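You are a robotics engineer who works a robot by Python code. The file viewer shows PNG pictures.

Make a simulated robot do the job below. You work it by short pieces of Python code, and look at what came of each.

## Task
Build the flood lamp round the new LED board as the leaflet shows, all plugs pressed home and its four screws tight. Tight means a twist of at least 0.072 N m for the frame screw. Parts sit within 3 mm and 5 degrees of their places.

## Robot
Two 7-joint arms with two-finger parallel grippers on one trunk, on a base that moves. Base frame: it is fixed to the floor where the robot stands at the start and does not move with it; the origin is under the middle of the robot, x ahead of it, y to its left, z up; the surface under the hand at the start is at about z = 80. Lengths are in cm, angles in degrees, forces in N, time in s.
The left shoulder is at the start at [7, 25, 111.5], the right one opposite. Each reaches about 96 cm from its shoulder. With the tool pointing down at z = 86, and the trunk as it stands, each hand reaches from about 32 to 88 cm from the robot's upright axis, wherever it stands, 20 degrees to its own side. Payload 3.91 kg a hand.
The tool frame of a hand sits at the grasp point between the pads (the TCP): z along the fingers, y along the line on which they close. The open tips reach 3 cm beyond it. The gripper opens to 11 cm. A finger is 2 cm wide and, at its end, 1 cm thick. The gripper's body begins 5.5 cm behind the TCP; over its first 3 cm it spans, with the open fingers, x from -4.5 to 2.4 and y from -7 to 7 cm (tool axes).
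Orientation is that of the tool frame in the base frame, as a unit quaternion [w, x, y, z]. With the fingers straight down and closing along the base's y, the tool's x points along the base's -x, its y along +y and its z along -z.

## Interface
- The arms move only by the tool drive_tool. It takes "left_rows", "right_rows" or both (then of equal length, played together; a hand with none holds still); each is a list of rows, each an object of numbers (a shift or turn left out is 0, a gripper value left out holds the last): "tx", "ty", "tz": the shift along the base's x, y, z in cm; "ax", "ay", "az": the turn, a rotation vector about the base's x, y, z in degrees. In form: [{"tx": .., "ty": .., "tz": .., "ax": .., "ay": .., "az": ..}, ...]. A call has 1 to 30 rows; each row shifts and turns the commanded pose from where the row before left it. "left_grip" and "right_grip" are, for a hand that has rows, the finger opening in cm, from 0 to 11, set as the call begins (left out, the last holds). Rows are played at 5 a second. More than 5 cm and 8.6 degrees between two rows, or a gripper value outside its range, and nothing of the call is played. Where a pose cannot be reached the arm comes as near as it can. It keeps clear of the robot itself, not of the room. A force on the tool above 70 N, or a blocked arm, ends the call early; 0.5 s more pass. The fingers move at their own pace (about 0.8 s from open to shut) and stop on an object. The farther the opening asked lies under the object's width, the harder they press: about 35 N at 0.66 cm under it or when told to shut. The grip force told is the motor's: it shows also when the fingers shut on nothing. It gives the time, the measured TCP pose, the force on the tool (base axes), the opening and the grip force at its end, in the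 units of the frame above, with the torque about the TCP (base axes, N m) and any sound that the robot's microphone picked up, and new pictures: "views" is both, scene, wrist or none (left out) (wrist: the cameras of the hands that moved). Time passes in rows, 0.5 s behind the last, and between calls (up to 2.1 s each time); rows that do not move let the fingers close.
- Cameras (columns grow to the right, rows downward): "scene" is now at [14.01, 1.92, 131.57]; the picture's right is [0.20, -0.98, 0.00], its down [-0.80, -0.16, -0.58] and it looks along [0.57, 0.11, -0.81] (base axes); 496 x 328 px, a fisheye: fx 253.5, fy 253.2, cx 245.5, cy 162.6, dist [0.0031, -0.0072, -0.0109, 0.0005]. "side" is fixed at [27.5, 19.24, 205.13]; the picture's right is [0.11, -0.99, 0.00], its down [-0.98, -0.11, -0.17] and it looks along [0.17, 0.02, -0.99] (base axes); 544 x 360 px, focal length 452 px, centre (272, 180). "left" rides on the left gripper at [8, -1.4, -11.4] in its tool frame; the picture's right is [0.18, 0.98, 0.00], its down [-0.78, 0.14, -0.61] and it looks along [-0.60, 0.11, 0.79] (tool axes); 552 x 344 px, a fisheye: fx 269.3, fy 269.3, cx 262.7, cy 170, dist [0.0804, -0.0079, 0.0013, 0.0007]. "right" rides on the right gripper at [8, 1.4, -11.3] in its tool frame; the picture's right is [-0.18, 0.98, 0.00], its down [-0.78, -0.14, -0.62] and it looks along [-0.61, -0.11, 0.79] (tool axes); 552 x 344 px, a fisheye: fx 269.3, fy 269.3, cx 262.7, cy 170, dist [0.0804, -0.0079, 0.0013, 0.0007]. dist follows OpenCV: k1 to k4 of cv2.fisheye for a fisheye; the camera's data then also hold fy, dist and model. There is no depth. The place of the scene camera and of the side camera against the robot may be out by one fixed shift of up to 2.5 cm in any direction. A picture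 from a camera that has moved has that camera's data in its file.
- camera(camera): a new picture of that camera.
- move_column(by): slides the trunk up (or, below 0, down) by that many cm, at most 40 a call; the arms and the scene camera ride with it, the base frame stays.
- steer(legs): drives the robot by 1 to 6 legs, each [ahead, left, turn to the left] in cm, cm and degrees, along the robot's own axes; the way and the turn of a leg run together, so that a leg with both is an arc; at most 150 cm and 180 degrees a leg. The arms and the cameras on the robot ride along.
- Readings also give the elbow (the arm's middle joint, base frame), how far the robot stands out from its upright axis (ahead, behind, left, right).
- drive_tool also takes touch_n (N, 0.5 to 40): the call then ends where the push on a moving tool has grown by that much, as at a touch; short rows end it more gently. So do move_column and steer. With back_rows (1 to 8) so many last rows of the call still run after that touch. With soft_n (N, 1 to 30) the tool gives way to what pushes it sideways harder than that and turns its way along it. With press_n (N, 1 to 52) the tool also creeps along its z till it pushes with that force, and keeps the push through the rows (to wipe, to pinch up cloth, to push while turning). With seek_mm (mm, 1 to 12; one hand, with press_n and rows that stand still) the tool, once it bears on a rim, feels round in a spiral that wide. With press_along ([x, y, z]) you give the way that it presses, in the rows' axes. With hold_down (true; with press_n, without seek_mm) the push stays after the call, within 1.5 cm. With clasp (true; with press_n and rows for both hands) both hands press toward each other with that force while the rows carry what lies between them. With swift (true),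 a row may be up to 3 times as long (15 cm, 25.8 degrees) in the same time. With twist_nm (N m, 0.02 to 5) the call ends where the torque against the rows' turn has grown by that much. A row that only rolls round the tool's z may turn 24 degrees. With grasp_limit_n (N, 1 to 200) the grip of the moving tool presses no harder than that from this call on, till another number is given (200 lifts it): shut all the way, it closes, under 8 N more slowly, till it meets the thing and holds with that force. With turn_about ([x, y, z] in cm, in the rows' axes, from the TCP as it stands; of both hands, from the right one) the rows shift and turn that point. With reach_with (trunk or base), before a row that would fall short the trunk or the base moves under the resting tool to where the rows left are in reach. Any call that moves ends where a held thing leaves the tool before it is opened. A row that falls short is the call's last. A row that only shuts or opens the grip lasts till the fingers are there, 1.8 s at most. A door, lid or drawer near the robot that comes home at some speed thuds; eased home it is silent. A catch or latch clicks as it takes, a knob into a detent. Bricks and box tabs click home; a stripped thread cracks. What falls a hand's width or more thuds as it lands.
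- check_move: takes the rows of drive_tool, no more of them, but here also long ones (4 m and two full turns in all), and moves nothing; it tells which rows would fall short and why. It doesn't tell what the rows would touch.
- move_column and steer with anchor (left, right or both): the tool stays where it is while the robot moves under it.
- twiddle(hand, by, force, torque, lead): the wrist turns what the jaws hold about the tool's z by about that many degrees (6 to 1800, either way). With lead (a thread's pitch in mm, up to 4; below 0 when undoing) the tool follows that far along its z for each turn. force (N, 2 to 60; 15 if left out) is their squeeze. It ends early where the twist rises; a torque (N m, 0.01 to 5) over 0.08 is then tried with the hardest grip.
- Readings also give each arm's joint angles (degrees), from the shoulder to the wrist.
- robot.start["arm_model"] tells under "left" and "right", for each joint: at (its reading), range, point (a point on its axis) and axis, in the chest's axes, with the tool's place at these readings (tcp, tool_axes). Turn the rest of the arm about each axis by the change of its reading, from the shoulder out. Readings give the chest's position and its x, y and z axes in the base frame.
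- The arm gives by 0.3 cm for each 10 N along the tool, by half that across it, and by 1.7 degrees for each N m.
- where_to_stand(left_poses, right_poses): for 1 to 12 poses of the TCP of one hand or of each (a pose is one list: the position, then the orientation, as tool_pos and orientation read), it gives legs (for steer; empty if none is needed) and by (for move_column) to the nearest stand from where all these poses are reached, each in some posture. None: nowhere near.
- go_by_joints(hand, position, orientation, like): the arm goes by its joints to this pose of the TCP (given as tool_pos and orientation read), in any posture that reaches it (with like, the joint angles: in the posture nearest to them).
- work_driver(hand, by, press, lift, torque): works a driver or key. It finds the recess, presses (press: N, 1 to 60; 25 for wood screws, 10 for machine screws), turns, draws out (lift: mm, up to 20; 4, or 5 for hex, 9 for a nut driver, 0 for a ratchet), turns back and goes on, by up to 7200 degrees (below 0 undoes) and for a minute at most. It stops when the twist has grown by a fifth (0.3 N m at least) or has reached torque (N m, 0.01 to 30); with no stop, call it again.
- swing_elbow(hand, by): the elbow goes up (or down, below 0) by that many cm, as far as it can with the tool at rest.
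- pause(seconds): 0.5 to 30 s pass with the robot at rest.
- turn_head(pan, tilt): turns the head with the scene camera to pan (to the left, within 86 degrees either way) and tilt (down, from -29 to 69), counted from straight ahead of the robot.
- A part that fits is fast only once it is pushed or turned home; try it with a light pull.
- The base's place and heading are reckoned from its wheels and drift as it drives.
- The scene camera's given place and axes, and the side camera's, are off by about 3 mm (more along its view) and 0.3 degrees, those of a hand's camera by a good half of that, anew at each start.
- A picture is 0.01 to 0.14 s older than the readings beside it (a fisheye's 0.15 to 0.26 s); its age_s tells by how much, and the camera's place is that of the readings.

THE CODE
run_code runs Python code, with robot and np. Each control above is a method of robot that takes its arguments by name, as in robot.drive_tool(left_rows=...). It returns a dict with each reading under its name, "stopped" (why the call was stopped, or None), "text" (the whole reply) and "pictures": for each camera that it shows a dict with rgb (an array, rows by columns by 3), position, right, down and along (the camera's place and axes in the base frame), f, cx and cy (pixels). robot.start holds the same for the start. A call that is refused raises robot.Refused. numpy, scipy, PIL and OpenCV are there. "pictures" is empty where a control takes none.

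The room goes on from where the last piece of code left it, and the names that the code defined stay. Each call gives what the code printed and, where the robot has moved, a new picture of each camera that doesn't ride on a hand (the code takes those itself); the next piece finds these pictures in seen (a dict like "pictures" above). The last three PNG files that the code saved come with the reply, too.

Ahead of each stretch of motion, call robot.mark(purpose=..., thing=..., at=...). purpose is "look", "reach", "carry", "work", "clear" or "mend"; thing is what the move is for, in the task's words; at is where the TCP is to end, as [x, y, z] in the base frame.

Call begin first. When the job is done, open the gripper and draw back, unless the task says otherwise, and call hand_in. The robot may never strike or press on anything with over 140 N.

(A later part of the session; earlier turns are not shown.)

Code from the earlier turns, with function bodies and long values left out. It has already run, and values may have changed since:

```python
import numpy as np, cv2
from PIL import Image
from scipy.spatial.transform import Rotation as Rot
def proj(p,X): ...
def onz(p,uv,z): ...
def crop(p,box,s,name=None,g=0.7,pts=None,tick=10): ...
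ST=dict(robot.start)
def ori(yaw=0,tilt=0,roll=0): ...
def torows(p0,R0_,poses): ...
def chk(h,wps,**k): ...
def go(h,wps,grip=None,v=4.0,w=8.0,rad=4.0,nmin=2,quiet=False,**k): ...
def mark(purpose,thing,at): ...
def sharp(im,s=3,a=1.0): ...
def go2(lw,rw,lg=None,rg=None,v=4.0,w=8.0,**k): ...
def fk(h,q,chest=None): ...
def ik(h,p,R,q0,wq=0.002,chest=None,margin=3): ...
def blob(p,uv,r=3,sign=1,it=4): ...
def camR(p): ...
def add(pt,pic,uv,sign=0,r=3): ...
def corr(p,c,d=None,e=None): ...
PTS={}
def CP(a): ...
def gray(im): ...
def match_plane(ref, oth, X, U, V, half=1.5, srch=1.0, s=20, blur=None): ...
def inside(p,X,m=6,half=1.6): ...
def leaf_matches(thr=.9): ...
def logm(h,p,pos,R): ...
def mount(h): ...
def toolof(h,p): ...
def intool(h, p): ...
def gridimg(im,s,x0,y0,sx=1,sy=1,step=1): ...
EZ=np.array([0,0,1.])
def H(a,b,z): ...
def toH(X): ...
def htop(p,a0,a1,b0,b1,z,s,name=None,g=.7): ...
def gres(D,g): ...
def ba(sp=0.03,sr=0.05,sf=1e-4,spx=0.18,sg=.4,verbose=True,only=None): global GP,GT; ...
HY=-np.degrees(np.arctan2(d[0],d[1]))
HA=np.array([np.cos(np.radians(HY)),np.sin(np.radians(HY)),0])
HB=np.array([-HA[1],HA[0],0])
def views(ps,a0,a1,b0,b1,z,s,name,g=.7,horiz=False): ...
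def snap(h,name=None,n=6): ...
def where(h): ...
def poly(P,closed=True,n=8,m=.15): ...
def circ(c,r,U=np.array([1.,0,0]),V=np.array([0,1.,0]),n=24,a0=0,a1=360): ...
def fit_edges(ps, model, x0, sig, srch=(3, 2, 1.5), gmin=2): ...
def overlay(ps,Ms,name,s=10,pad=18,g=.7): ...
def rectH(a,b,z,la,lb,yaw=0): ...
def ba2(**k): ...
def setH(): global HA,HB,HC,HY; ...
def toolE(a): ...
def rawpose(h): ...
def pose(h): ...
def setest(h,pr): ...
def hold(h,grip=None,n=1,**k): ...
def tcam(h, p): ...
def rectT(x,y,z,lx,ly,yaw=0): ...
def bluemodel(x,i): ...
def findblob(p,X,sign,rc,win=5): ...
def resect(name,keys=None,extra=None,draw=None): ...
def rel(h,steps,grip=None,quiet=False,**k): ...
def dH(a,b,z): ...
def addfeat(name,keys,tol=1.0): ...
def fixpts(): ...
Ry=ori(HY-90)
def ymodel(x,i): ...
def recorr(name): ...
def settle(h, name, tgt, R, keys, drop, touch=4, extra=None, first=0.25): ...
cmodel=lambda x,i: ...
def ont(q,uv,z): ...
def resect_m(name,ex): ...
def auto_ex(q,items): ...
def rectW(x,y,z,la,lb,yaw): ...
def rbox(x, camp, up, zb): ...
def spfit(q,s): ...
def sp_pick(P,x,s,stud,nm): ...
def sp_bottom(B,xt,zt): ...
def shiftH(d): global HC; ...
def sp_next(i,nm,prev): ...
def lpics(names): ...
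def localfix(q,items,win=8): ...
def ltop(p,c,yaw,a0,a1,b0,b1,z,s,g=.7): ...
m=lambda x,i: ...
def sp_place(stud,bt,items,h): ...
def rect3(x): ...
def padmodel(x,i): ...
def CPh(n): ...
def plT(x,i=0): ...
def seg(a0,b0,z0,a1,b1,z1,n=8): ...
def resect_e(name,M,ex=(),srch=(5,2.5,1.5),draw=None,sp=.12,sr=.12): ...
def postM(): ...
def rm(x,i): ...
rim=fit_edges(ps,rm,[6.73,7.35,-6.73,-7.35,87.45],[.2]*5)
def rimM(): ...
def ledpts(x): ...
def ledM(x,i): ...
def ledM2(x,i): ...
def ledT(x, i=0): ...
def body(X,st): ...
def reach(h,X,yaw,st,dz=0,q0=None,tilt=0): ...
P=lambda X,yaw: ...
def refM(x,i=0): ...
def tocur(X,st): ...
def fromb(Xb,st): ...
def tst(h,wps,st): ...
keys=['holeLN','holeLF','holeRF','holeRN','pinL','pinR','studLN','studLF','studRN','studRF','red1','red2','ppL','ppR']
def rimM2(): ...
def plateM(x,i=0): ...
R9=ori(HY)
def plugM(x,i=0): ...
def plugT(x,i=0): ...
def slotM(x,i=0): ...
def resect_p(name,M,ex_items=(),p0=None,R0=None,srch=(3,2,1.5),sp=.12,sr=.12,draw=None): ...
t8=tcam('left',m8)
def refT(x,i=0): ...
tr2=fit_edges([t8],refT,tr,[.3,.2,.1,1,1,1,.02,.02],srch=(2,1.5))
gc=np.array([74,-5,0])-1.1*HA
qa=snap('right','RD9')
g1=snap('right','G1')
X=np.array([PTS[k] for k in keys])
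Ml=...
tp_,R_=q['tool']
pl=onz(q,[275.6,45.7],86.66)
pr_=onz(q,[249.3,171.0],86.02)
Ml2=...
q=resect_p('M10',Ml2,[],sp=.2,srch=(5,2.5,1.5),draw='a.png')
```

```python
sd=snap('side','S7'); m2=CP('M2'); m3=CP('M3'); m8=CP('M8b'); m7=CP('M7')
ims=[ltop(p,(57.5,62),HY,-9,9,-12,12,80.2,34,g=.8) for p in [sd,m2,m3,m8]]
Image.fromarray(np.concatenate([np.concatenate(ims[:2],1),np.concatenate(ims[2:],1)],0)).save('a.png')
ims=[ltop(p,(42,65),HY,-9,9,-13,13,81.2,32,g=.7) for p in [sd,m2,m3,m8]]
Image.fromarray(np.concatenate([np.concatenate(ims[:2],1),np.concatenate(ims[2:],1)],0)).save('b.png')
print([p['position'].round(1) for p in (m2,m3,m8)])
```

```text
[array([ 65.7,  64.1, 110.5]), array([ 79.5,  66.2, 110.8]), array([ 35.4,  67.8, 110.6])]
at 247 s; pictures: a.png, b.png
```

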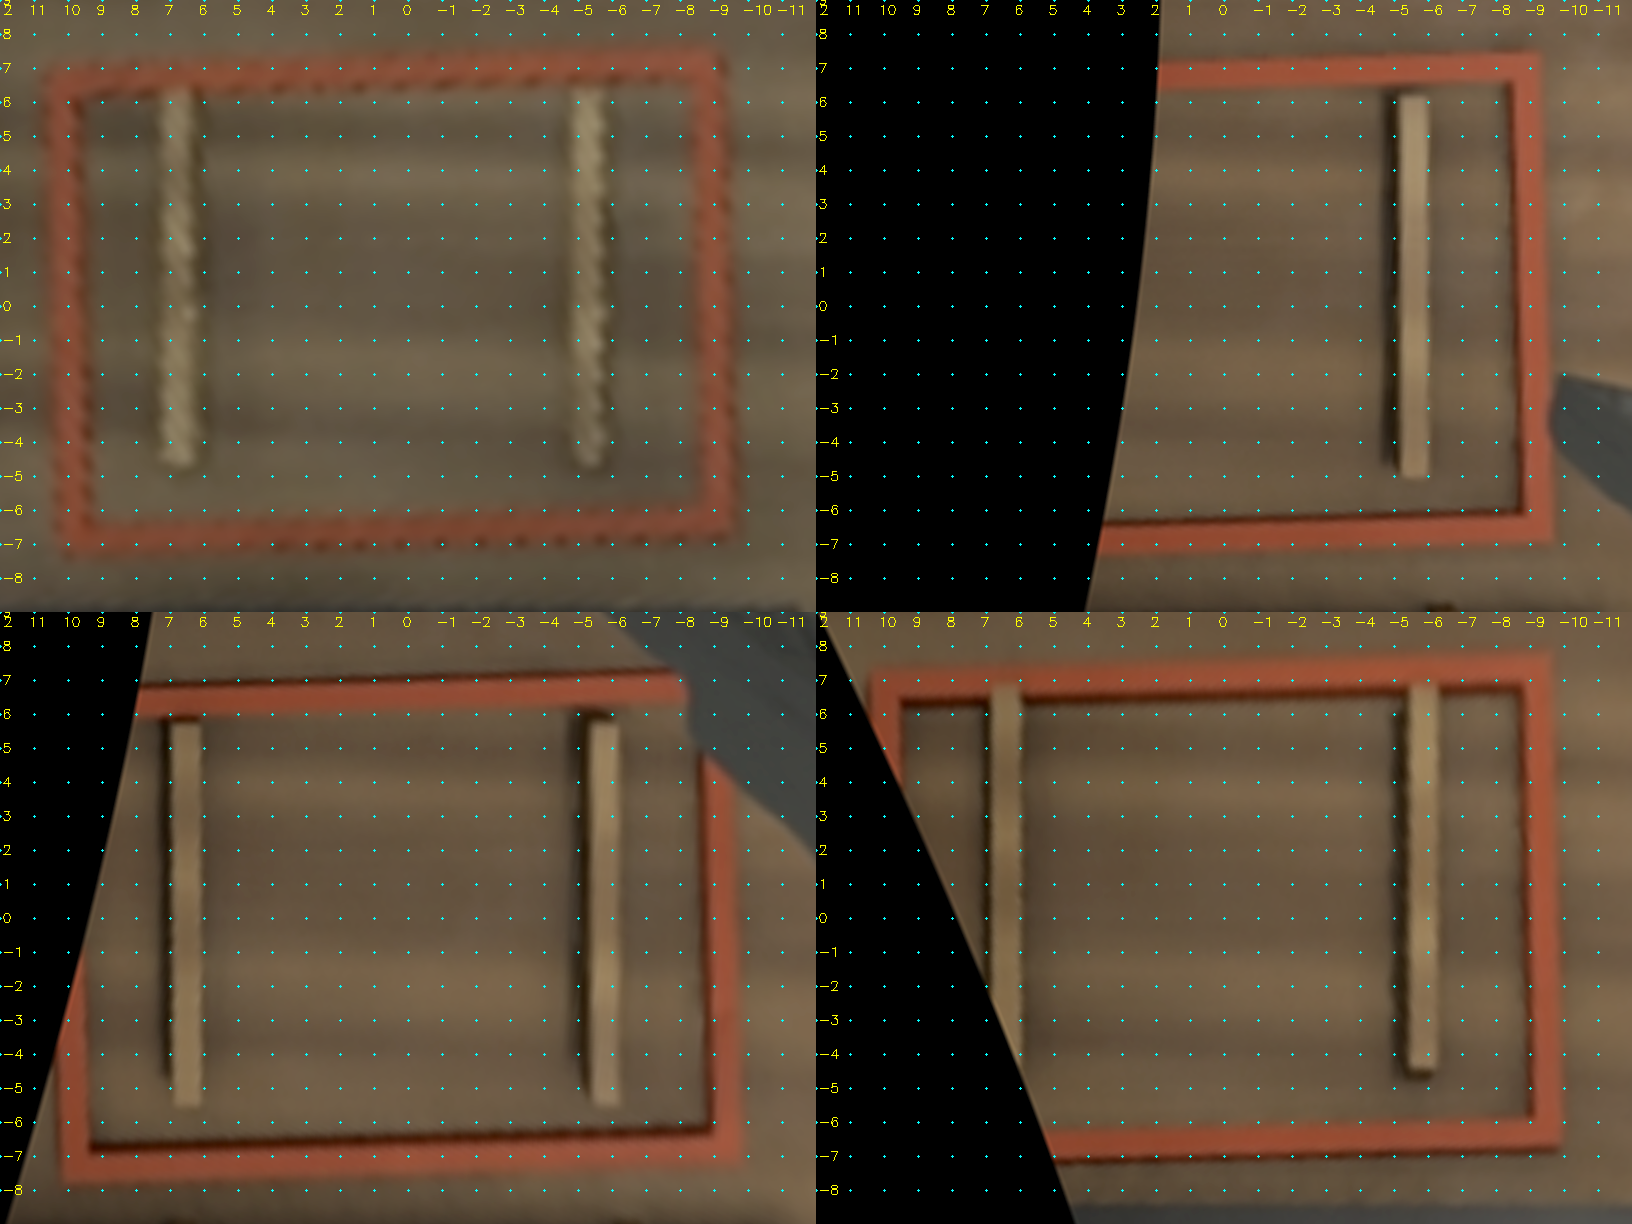

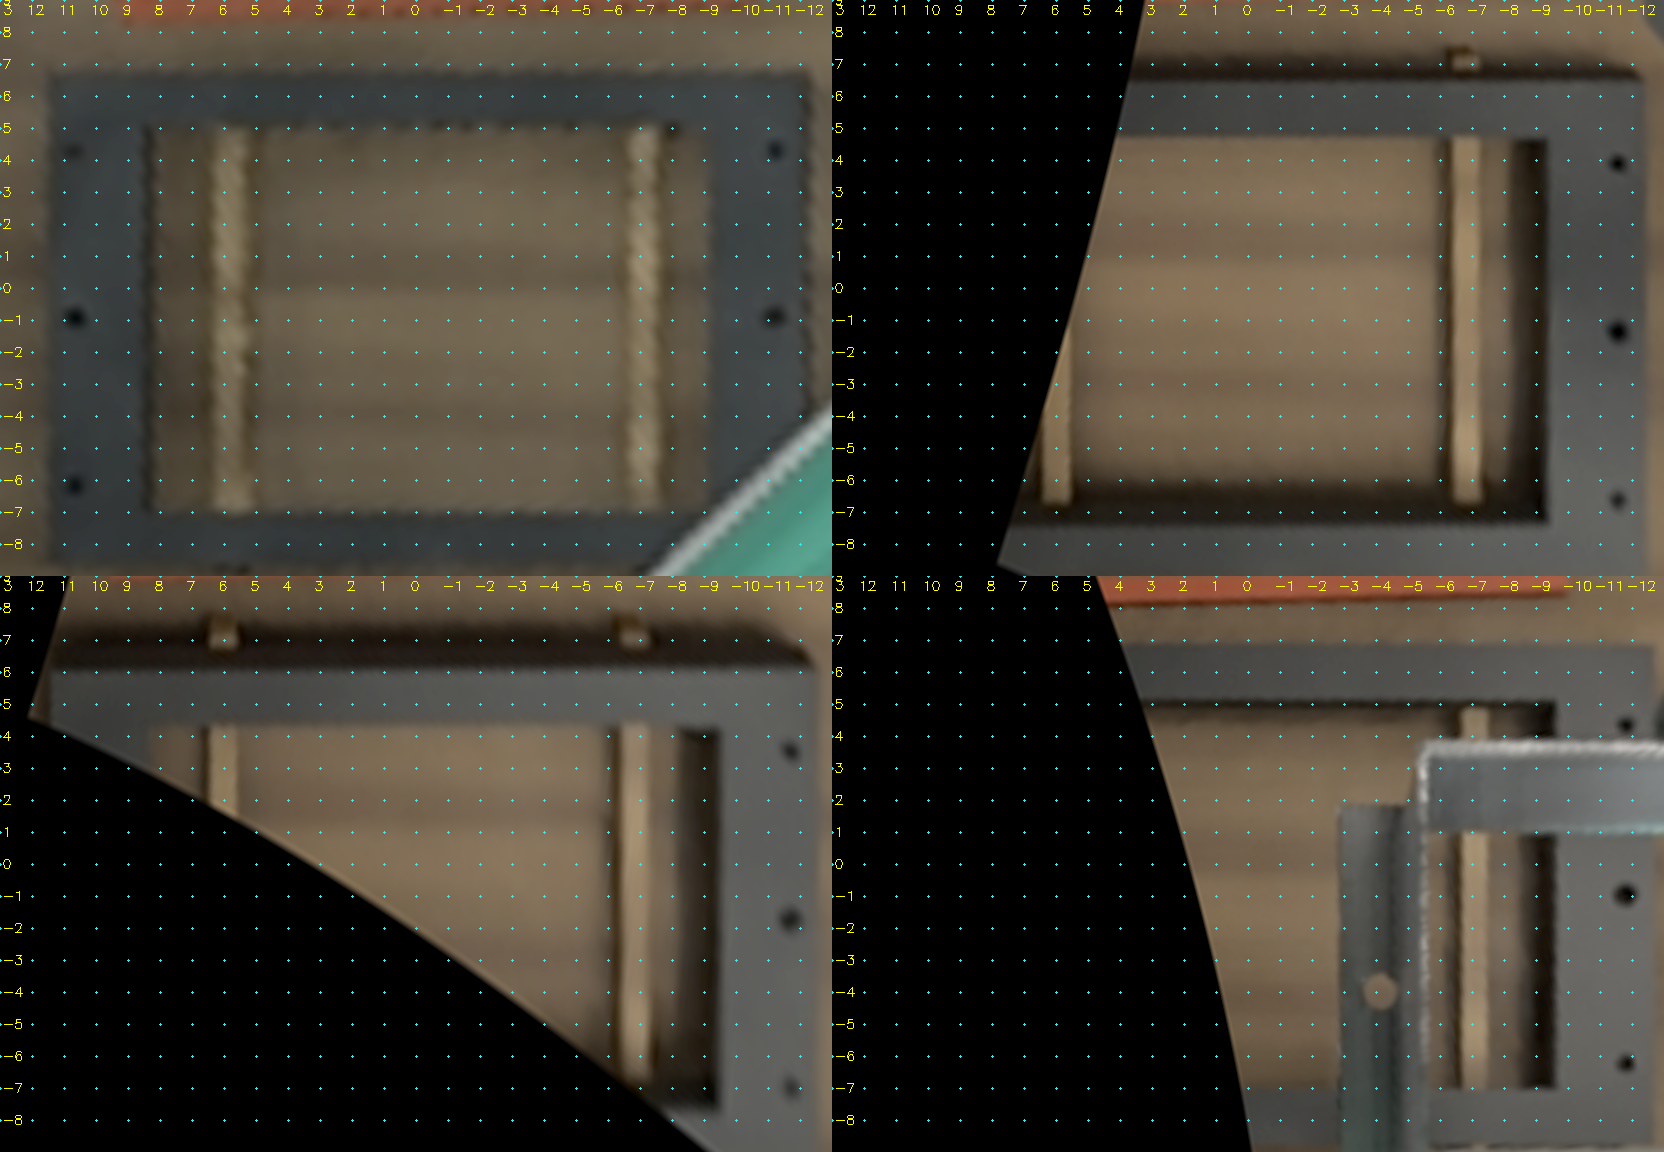

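```python
def ringM(c,R,la,lb,wa,wb,th,cam_):
    # silhouette edges of a flat ring: c middle of the top face; local x=a, y=b, z up
    out=[]; cl=R.inv().apply(cam_-c)
    for ax,L,Lo,w,wo in((0,la,lb,wa,wb),(1,lb,la,wb,wa)):
        for s in(1,-1):
            for inner in(0,1):
                v=s*(L/2-inner*w); e=Lo/2-(wo if inner else 0)
                facing=(cl[ax]-v)*s*(-1 if inner else 1)>0
                z=-th if facing else 0
                A=np.zeros(3); Bq=np.zeros(3); A[ax]=Bq[ax]=v; A[1-ax]=-e; Bq[1-ax]=e; A[2]=Bq[2]=z
                out.append(poly([c+R.apply(A),c+R.apply(Bq)],False,n=16,m=.04))
    return np.concatenate(out)
def ringTop(c,R,la,lb,wa,wb): return ringM(c,R,la,lb,wa,wb,0,c+EZ)
pics_=[m2,m3,m8,sd]
def gkM(x,i): 
    o=np.r_[x[7+2*i:9+2*i],0] if i<len(pics_) else 0
    return ringTop(np.array([x[0],x[1],x[6]])+o,Rot.from_euler('z',x[2],degrees=True),x[3],x[4],x[5],x[5])
c=np.array([57.5,62,0])+.1*HA+.35*HB
xk=fit_edges(pics_,gkM,[c[0],c[1],-7.6,14.3,19.8,.8,80.3]+[0]*8,[.3,.3,1,.3,.3,.1,.15]+[.15]*8,srch=(2.5,1.5))
overlay([m3],[gkM(xk,1)],'a.png',s=7,pad=6)
Rk=ori(xk[2]-90); KA=np.array([np.cos(np.radians(xk[2])),np.sin(np.radians(xk[2])),0]); KB=np.array([-KA[1],KA[0],0])
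gk=np.array([xk[0],xk[1],0])-(xk[3]/2-.4)*KA+3.5*KB; print(gk)
p_,R_=pose('left')
print(robot.check_move(left_rows=torows(p_,R_,[(H(0,0,95),Ry),(gk+[0,0,92],Rk),(gk+[0,0,83],Rk),(gk+[0,0,95],Rk),(H(-6.75,3.5,95),Ry),(H(-6.75,3.5,90.4),Ry)]))['text'])
```

```text
fit [ 5.7605e+01  6.2395e+01 -7.5900e+00  1.4233e+01  1.9760e+01  7.8500e-01
  8.0594e+01  7.3000e-02  1.3700e-01 -4.7000e-02  4.6000e-02 -9.1000e-02
 -1.5500e-01  4.7000e-02 -2.1000e-02] n 370 / 512 rms 0.22
[51.40927779 66.7518214   0.        ]
every row is in reach
at 247 s; pictures: scene, side, a.png
```

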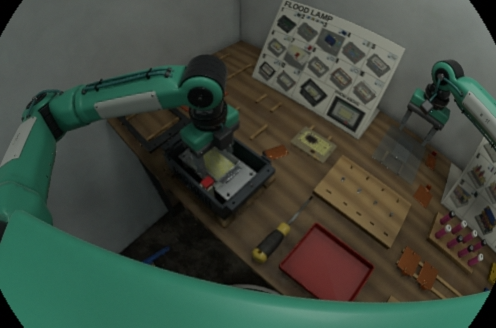

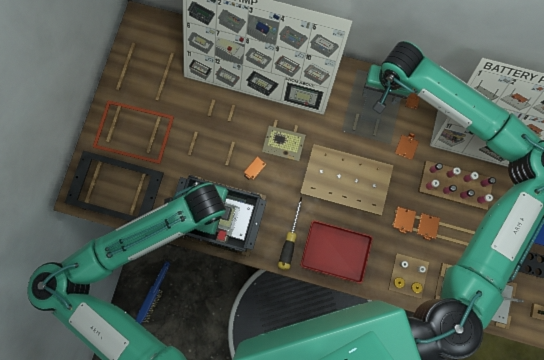

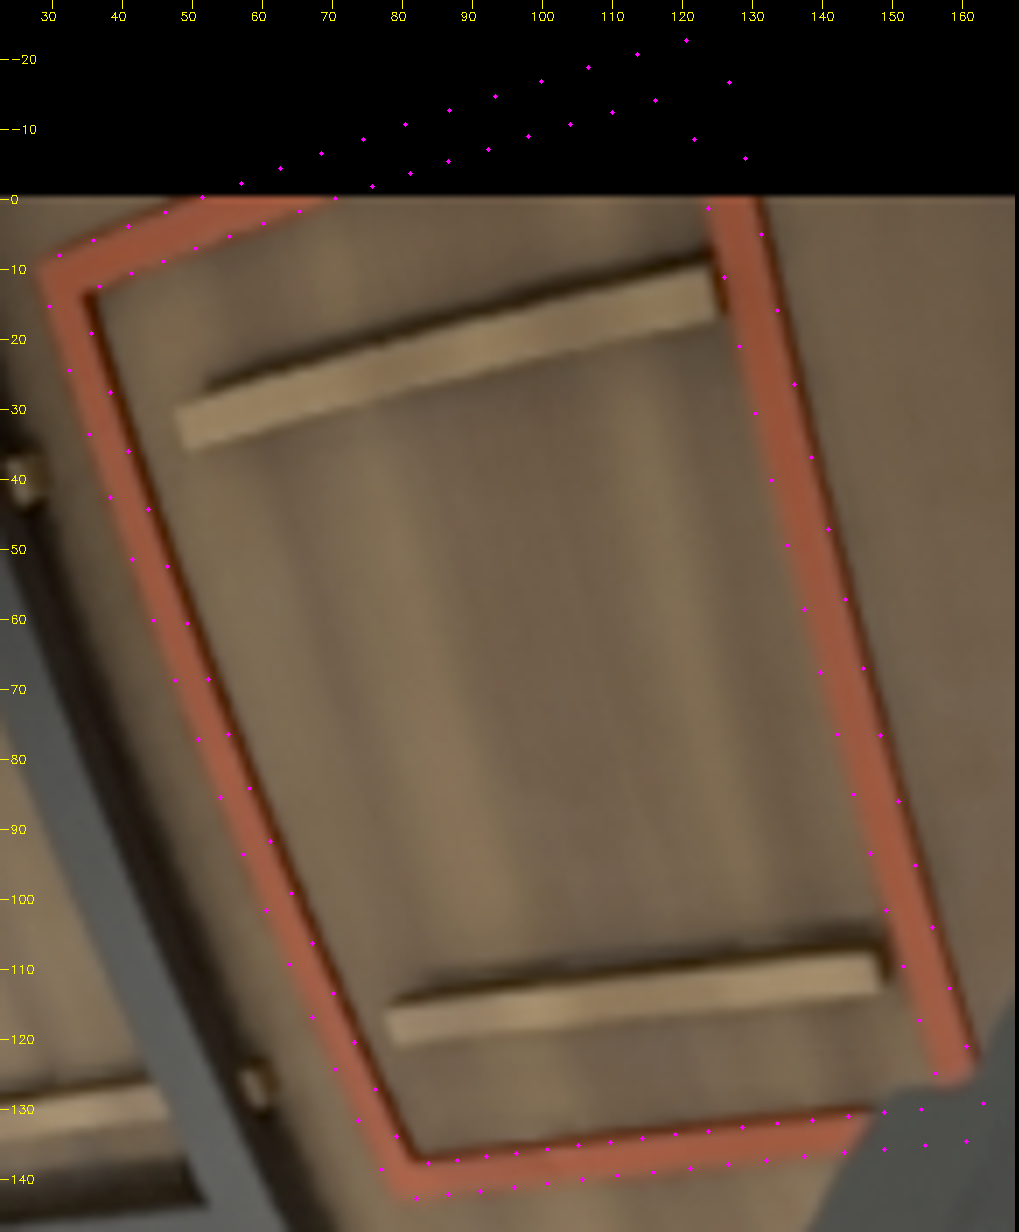

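```python
mark('clear','reflector',H(0,.5,94))
r=rel('left',[(0,0,0),(0,0,0),(0,0,.6),(0,0,1.8),tuple(dH(0,.7,2.5))],grip=8.0)
qa=snap('left','M11')
gk=gk+[-.1,-.05,0]
mark('reach','gasket',gk+[0,0,83.05])
r=go('left',[(H(4,15,95.5),Ry),(gk+[0,0,91],Rk),(gk+[0,0,86],Rk)],grip=1.9,v=4,rad=5)
q=snap('left','GK1')
def gk1(x,i=0): return ringTop(np.array([x[0],x[1],x[6]]),Rot.from_euler('z',x[2],degrees=True),x[3],x[4],x[5],x[5])
def vis(q,M,h):
    # keep the model points that the hand doesn't hide
    t=tcam(h,q); tp,R=q['tool']; uv=proj(q,M[:,:3]); w=ST[h+'_grip_width']
    ok=(uv[:,0]>3)&(uv[:,0]<548)&(uv[:,1]>3)
    mask=np.zeros((344,552),np.uint8)
    boxes=[((-1.15,1.15),(w/2,w/2+1.1),(-1,3.1)),((-1.15,1.15),(-w/2-1.1,-w/2),(-1,3.1)),((-1.15,1.3),(w/2,w/2+1.7),(-6,0.2)),((-1.15,1.3),(-w/2-1.7,-w/2),(-6,0.2)),((-4.5,2.45),(-5.6,5.6),(-10,-5.6))]
    for bx_ in boxes:
        g=np.stack(np.meshgrid(*[np.linspace(a,b,7) for a,b in bx_]),-1).reshape(-1,3)
        cv2.fillConvexPoly(mask,cv2.convexHull(proj(t,g).astype(np.int32)),1)
    mask=cv2.dilate(mask,np.ones((5,5),np.uint8))
    ui=np.clip(uv.round().astype(int),0,[551,343]); return ok&(mask[ui[:,1],ui[:,0]]==0)
x0=[xk[0]-.1,xk[1]-.05,xk[2],14.3,19.8,.8,80.3]; v_=vis(q,gk1(x0),'left')
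xk1=fit_edges([q],lambda x,i:gk1(x)[v_],x0,[.3,.3,1,.2,.2,.1,.05],srch=(5,2.5,1.5))
crop(q,(100,0,500,240),4,'a.png',g=.7,pts=proj(q,gk1(xk1)[v_][:,:3])); where('left'); print(q['tool'][0])
crop(qa,(120,0,440,230),4,'b.png',g=.7)
```

```text
left [36.88, 35.3, 94.36] ypr [-9.924e+01 -1.600e-01 -1.000e-02] F [0.4, 0.8, 0.7] M [-0.02, 0.01, -0.02] w 7.97 g 0.1 J [76.4, 42.2, -73.1, 124.9, 85.8, -102.0, -41.4] elb [15.26, 64.48, 106.02]
 t 248.3 stopped None ["left joints allow a turn about the tool's z of: [130.0, -210.0]"]
left [51.34, 66.51, 85.76] ypr [-9.738e+01  9.000e-02 -8.000e-02] F [-0.8, -0.6, 0.5] M [-0.02, -0.03, 0.01] w 1.96 g 0.0 J [75.2, 44.5, -75.3, 70.3, 78.7, -90.3, -95.9] elb [13.72, 65.15, 105.27]
 t 251.6 stopped None ["left joints allow a turn about the tool's z of: [70.0, -270.0]"]
fit [57.732 62.4   -7.551 14.184 19.819  0.803 80.297] n 66 / 76 rms 0.31
left true [51.29 66.62 85.73] H [ 9.41 33.63 85.73] ypr [-9.741e+01  7.000e-02 -1.000e-01]
[51.23978614 66.73011303 85.69023005]
at 252 s; pictures: scene, side, a.png, b.png
```

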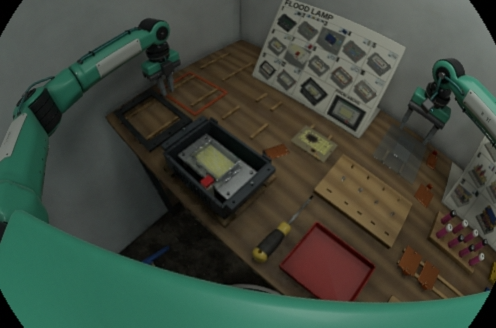

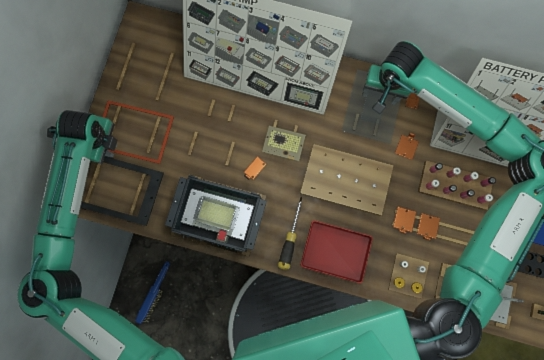

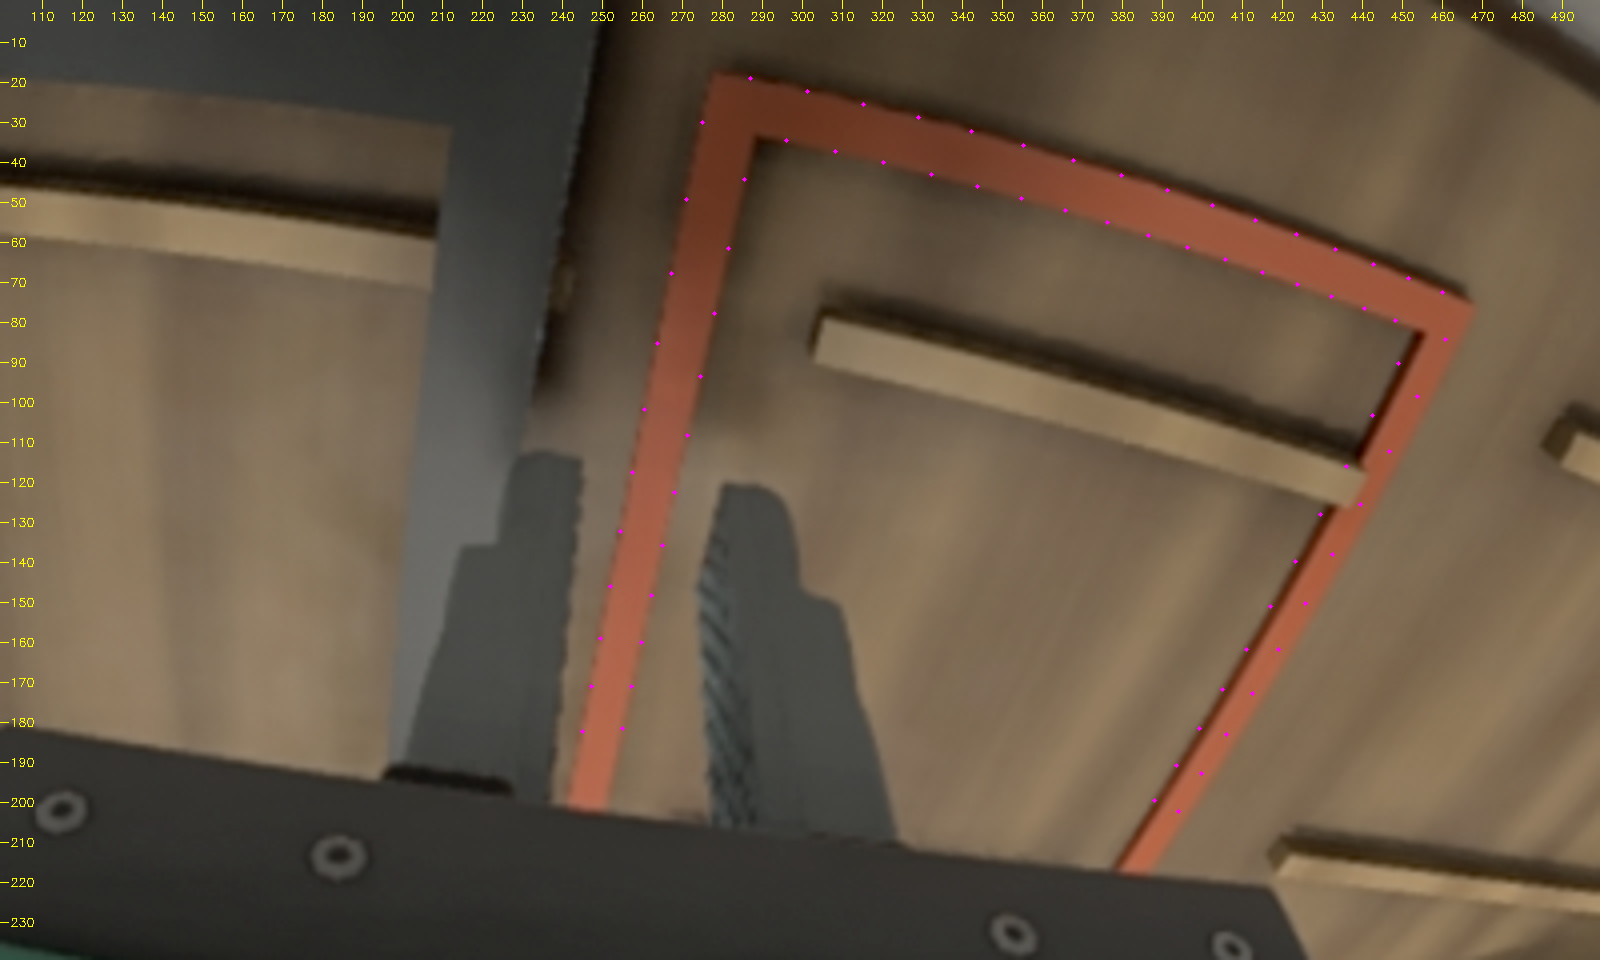

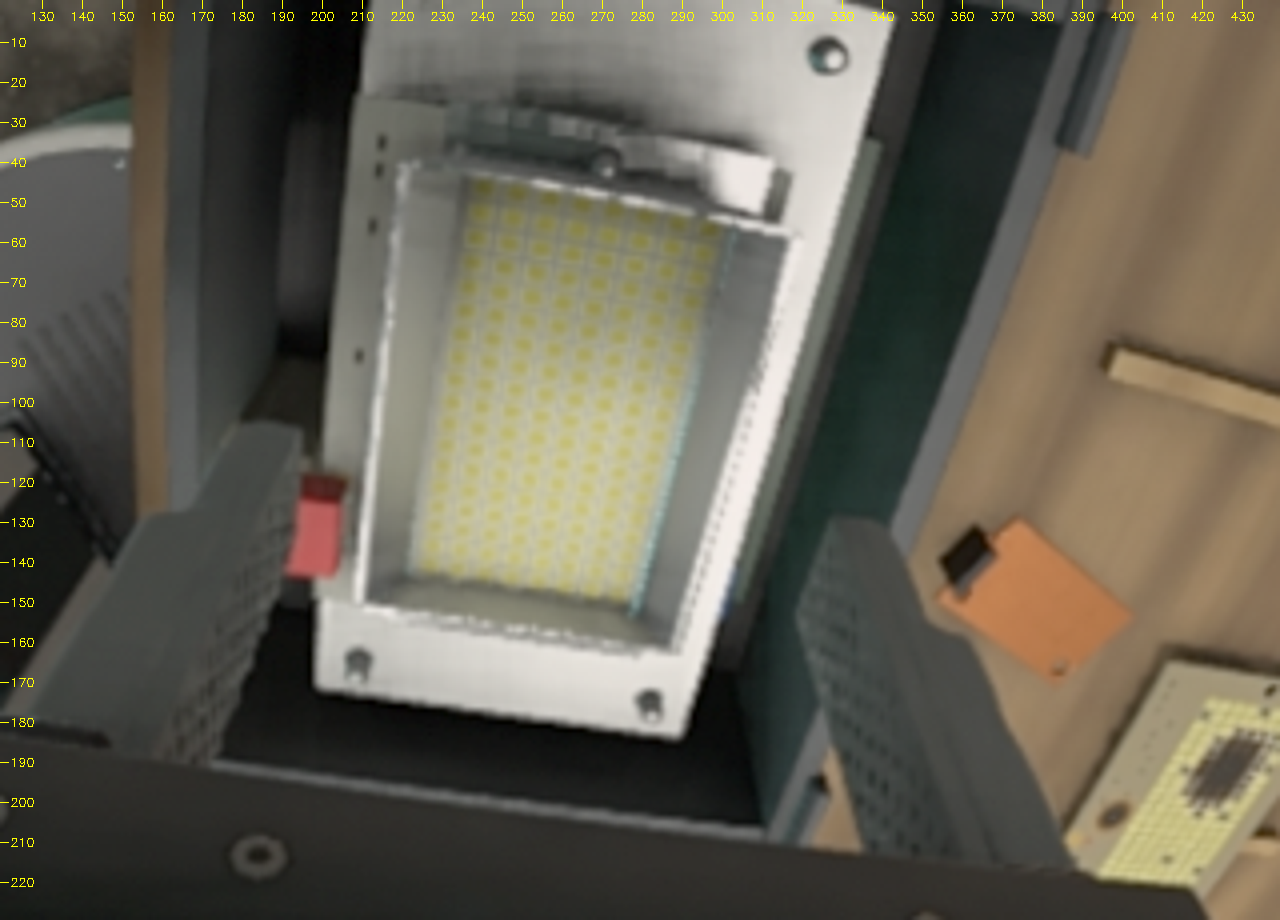

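```python
tp_,R_=q['tool']
bar=np.array([xk1[0],xk1[1],80.3])-(xk1[3]/2-.4)*KA
print('bar in tool',R_.inv().apply(bar-tp_).round(2),'frame edge in tool',R_.inv().apply(onz(q,[231,100],81.6)-tp_).round(2))
dy=R_.inv().apply(bar-tp_)[1]-.06
r=rel('left',[tuple(KA*dy*.85+[0,0,-1.1])+(0,0,-.1),(0,0,-.9)],quiet=True)
r=rel('left',[(0,0,-.2)]*6,touch_n=3)
q=snap('left','GK2'); where('left')
crop(q,(190,60,340,200),7,'a.png',g=.7)
```

```text
bar in tool [-3.43  0.32  5.39] frame edge in tool [ 1.2  -2.02  4.09]
left [51.61, 66.77, 83.04] ypr [-9.738e+01  9.000e-02 -8.000e-02] F [0.2, -0.3, -0.1] M [-0.01, 0.0, -0.02] w 1.96 g 0.1 J [74.2, 43.8, -76.0, 68.9, 78.4, -88.6, -96.5] elb [14.11, 65.4, 103.59]
 t 254.3 stopped stopped in row 6 (left hand): the force on the tool changed by as much as was asked; the commanded pose now lies on the row's line, as far along as the tool got ["left joints allow a turn about the tool's z of: [70.0, -270.0]", "stopped in row 6 (left hand): the force on the tool changed by as much as was asked; the commanded pose now lies on the row's line, as far along as the tool got"]
left true [51.53 66.79 82.97] H [ 9.62 33.84 82.97] ypr [-97.42   0.1   -0.17]
at 254 s; pictures: scene, side, a.png
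```

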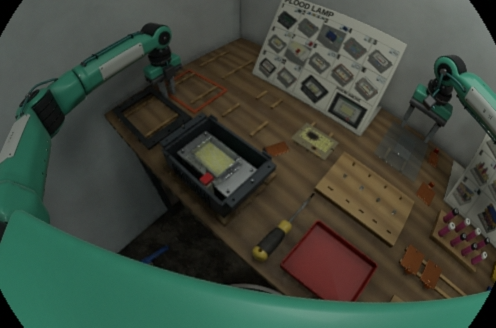

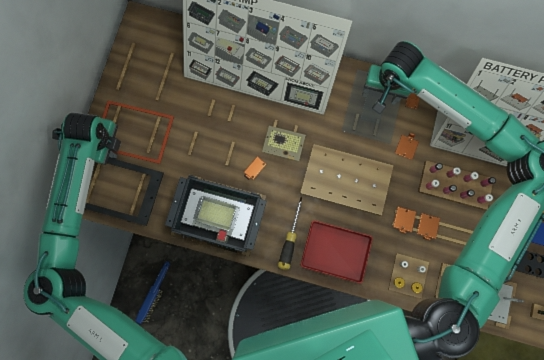

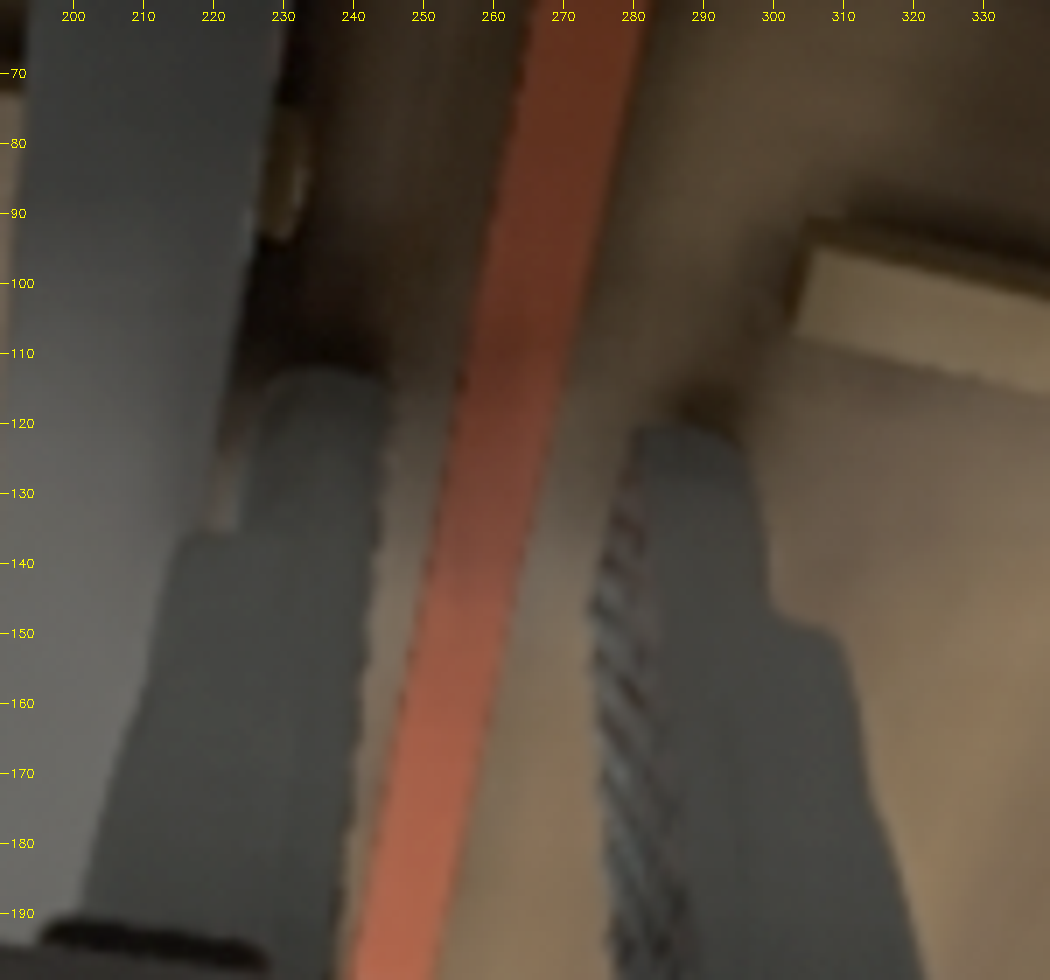

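```python
r=hold('left',0.25,n=2)
q1=snap('left','GK3')
mark('carry','gasket',H(-6.75,3.4,90.45))
r=rel('left',[(0,0,.3),(0,0,.8),(0,0,1.4)])
q2_=snap('left','GK4')
Image.fromarray(np.concatenate([crop(p,(200,0,552,260),3,g=.7) for p in(q1,q2_)],0)).save('a.png')
```

```text
left [51.49, 66.59, 83.06] ypr [-9.746e+01 -9.000e-02  8.000e-02] F [-0.1, -0.5, 0.4] M [-0.13, 0.02, -0.02] w 0.68 g 29.1 J [74.2, 44.0, -75.9, 69.2, 78.3, -88.3, -96.3] elb [14.1, 65.23, 103.68]
 t 255.0 stopped None ["left joints allow a turn about the tool's z of: [70.0, -270.0]"]
left [51.44, 66.66, 85.62] ypr [-9.754e+01 -1.600e-01 -1.000e-02] F [-1.0, 0.2, -0.3] M [0.03, 0.03, -0.03] w 0.68 g 28.3 J [75.9, 44.4, -75.1, 70.3, 78.7, -90.9, -95.9] elb [13.76, 65.44, 104.68]
 t 256.2 stopped None ["left joints allow a turn about the tool's z of: [70.0, -270.0]"]
at 256 s; pictures: scene, side, a.png
```

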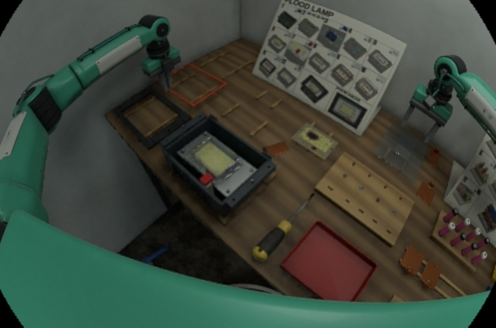

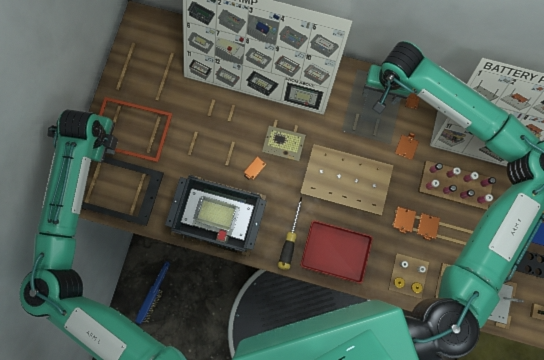

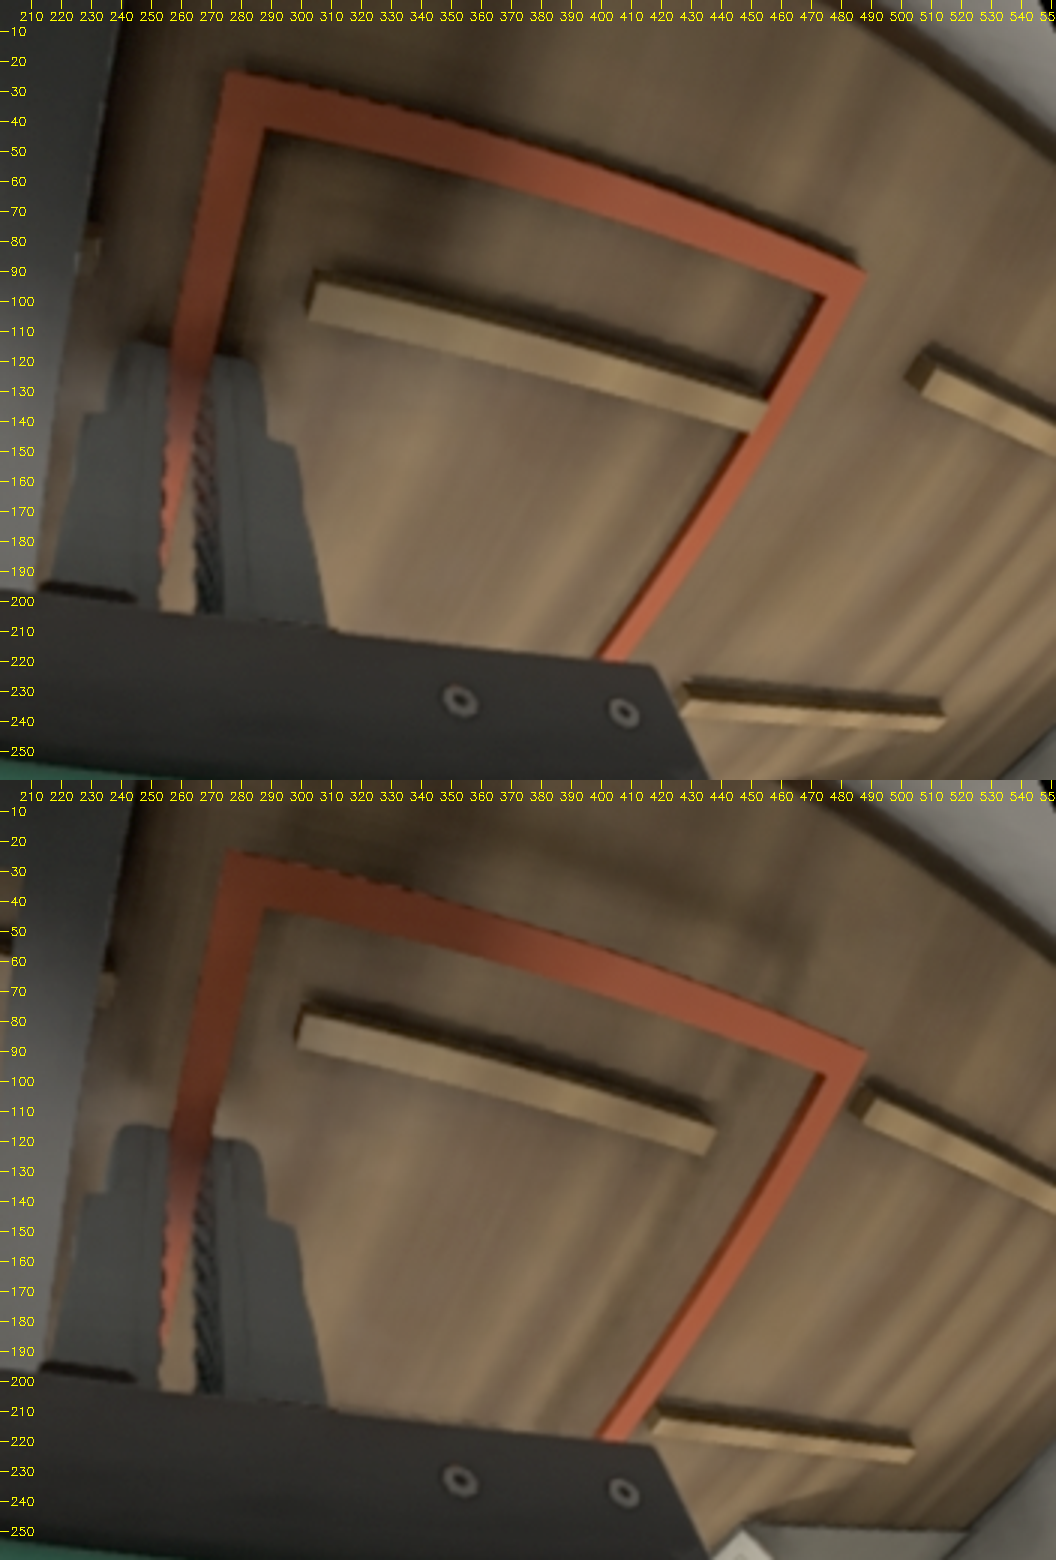

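```python
RTL=Rot.from_matrix(np.array([[0,1,0],[1,0,0],[0,0,-1.]]).T)
tq=tcam('left',q2_); tq1=tcam('left',q1)
def gkT(x,i=0):
    # x: tool x,y,z of the pinched bar's middle line at the ring's middle (top face), turns, la, th
    R=Rot.from_euler('ZXY',x[3:6],degrees=True)*RTL; c=np.array(x[:3])+R.apply([x[6]/2-x[8]/2,0,0])
    return ringM(c,R,x[6],19.7,x[8],x[8],x[7],tq['position'])
def visT(q,M,h):
    tp,R=q['tool']; M2=M.copy(); M2[:,:3]=R.apply(M[:,:3])+tp; return vis(q,M2,h)
x0=[-3.45,.06,2.7,0,0,0,14.2,.3,.8]; v_=visT(q2_,gkT(x0),'left')
xg1=fit_edges([tq1],lambda x,i:gkT(x)[v_],x0,[.3,.1,.05,1,.1,.1,.2,.1,.05],srch=(4,2,1.5))
xg2=fit_edges([tq],lambda x,i:gkT(x)[v_],xg1,[.3,.1,.1,1,1,1,.005,.02,.02],srch=(2,1.5))
xg3=fit_edges([tq],lambda x,i:gkT(x)[v_],xg1,[.3,.1,.05,1,.1,.1,.2,.1,.05],srch=(2,1.5))
crop(q2_,(230,10,510,230),5,'a.png',g=.7,pts=proj(tq,gkT(xg2)[v_][:,:3]))
sd=snap('side','S8'); sc=snap('scene','C8')
# pocket: flanges and tabs
ims=[htop(p,4.5,8.5,6,12.5,88.15,60,g=.6) for p in [CP('M11'),CP('M9'),CP('E6'),CP('H1')]]
ims2=[htop(p,-8.5,-4.5,6,12.5,88.15,60,g=.6) for p in [CP('RD5'),CP('RD9'),CP('E10'),CP('H1')]]
ims3=[htop(p,-8.5,-4.5,-12.5,-6,88.15,60,g=.6) for p in [CP('RD5'),CP('RD9'),CP('RD8'),CP('H1')]]
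Image.fromarray(np.concatenate([np.concatenate(i,1) for i in(ims,ims2,ims3)],0)).save('b.png')
```

```text
fit [-3.4640e+00  5.7000e-02  2.6900e+00  2.4900e-01  2.0000e-03  7.1000e-02
  1.4511e+01  4.1700e-01  7.7800e-01] n 58 / 58 rms 0.16
fit [-3.453  0.026  2.646  0.377  0.113  0.016 14.511  0.435  0.764] n 58 / 58 rms 0.32
fit [-3.463  0.031  2.69   0.354  0.023  0.056 14.531  0.443  0.761] n 58 / 58 rms 0.33
at 256 s; pictures: a.png, b.png
```

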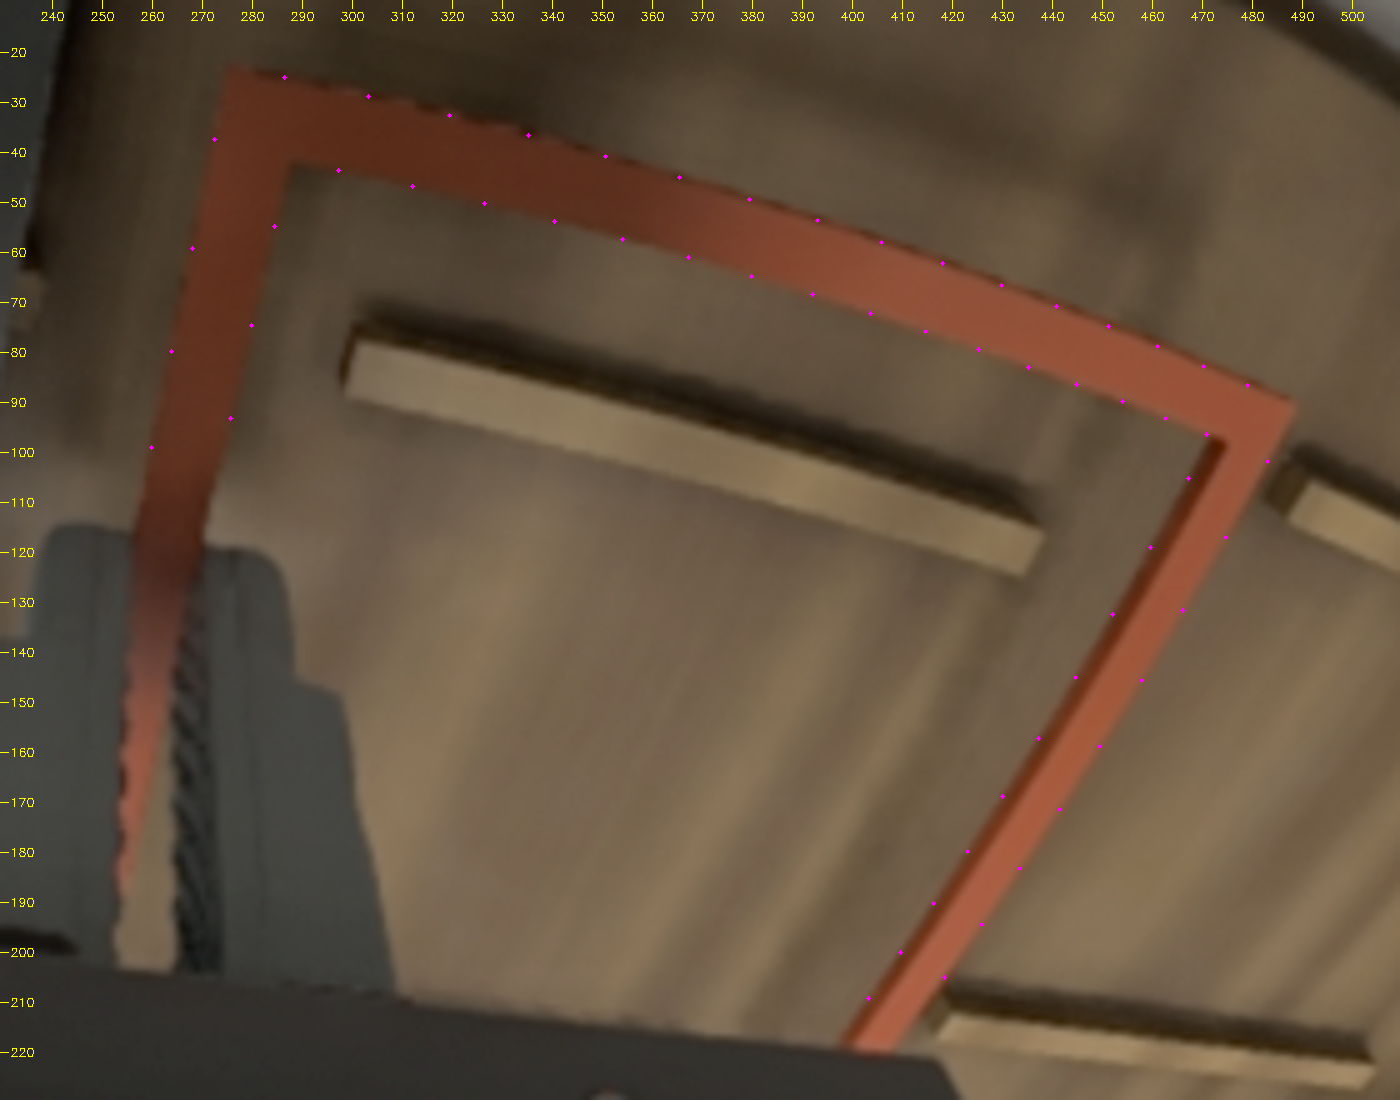

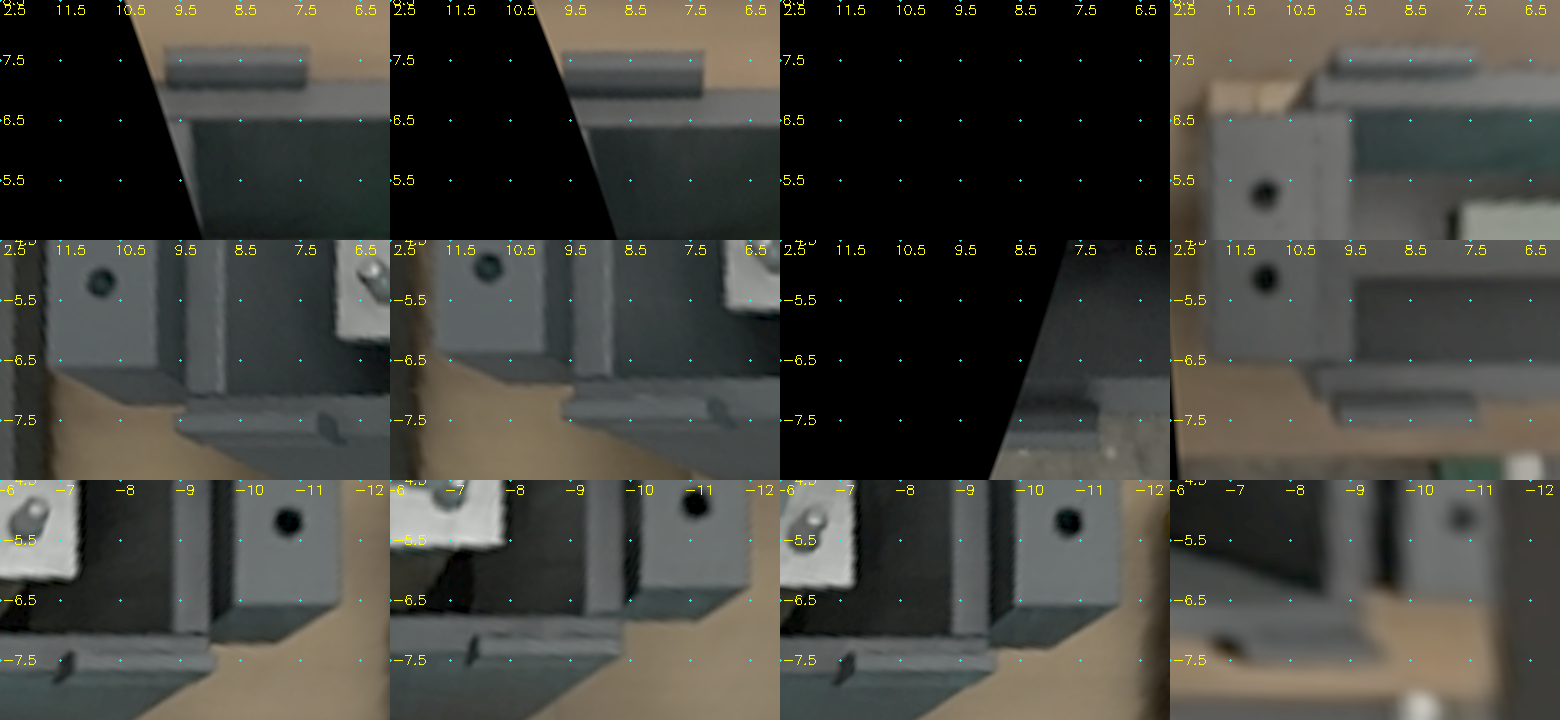

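```python
Rg=ori(HY-90+.3); tgk=H(-6.85,3.47,90.43)
mark('carry','gasket',tgk)
r=go('left',[((50,64,93),None),(H(-5,9,95.5),Rg),(tgk+[0,0,3.2],Rg),(tgk+[0,0,1.25],Rg)],v=3.6,rad=4)
q=snap('left','GK5')
X=np.array([PTS[k] for k in keys])
crop(q,(200,0,552,240),4,'a.png',g=.65,pts=proj(q,X)); where('left')
sc=snap('scene'); crop(sc,(150,100,290,215),9,'b.png',g=.6)
```

```text
left [30.49, 39.43, 91.63] ypr [-98.92  -0.     0.  ] F [0.7, 1.7, -0.8] M [-0.03, 0.01, 0.0] w 0.68 g 28.3 J [73.0, 54.6, -72.5, 133.9, 85.0, -99.2, -44.5] elb [7.33, 67.77, 105.21]
 t 259.1 stopped None ["left joints allow a turn about the tool's z of: [120.0, -210.0]"]
left true [30.45 39.42 91.65] H [-6.87  3.49 91.65] ypr [-98.87   0.     0.13]
at 259 s; pictures: scene, side, a.png, b.png
```

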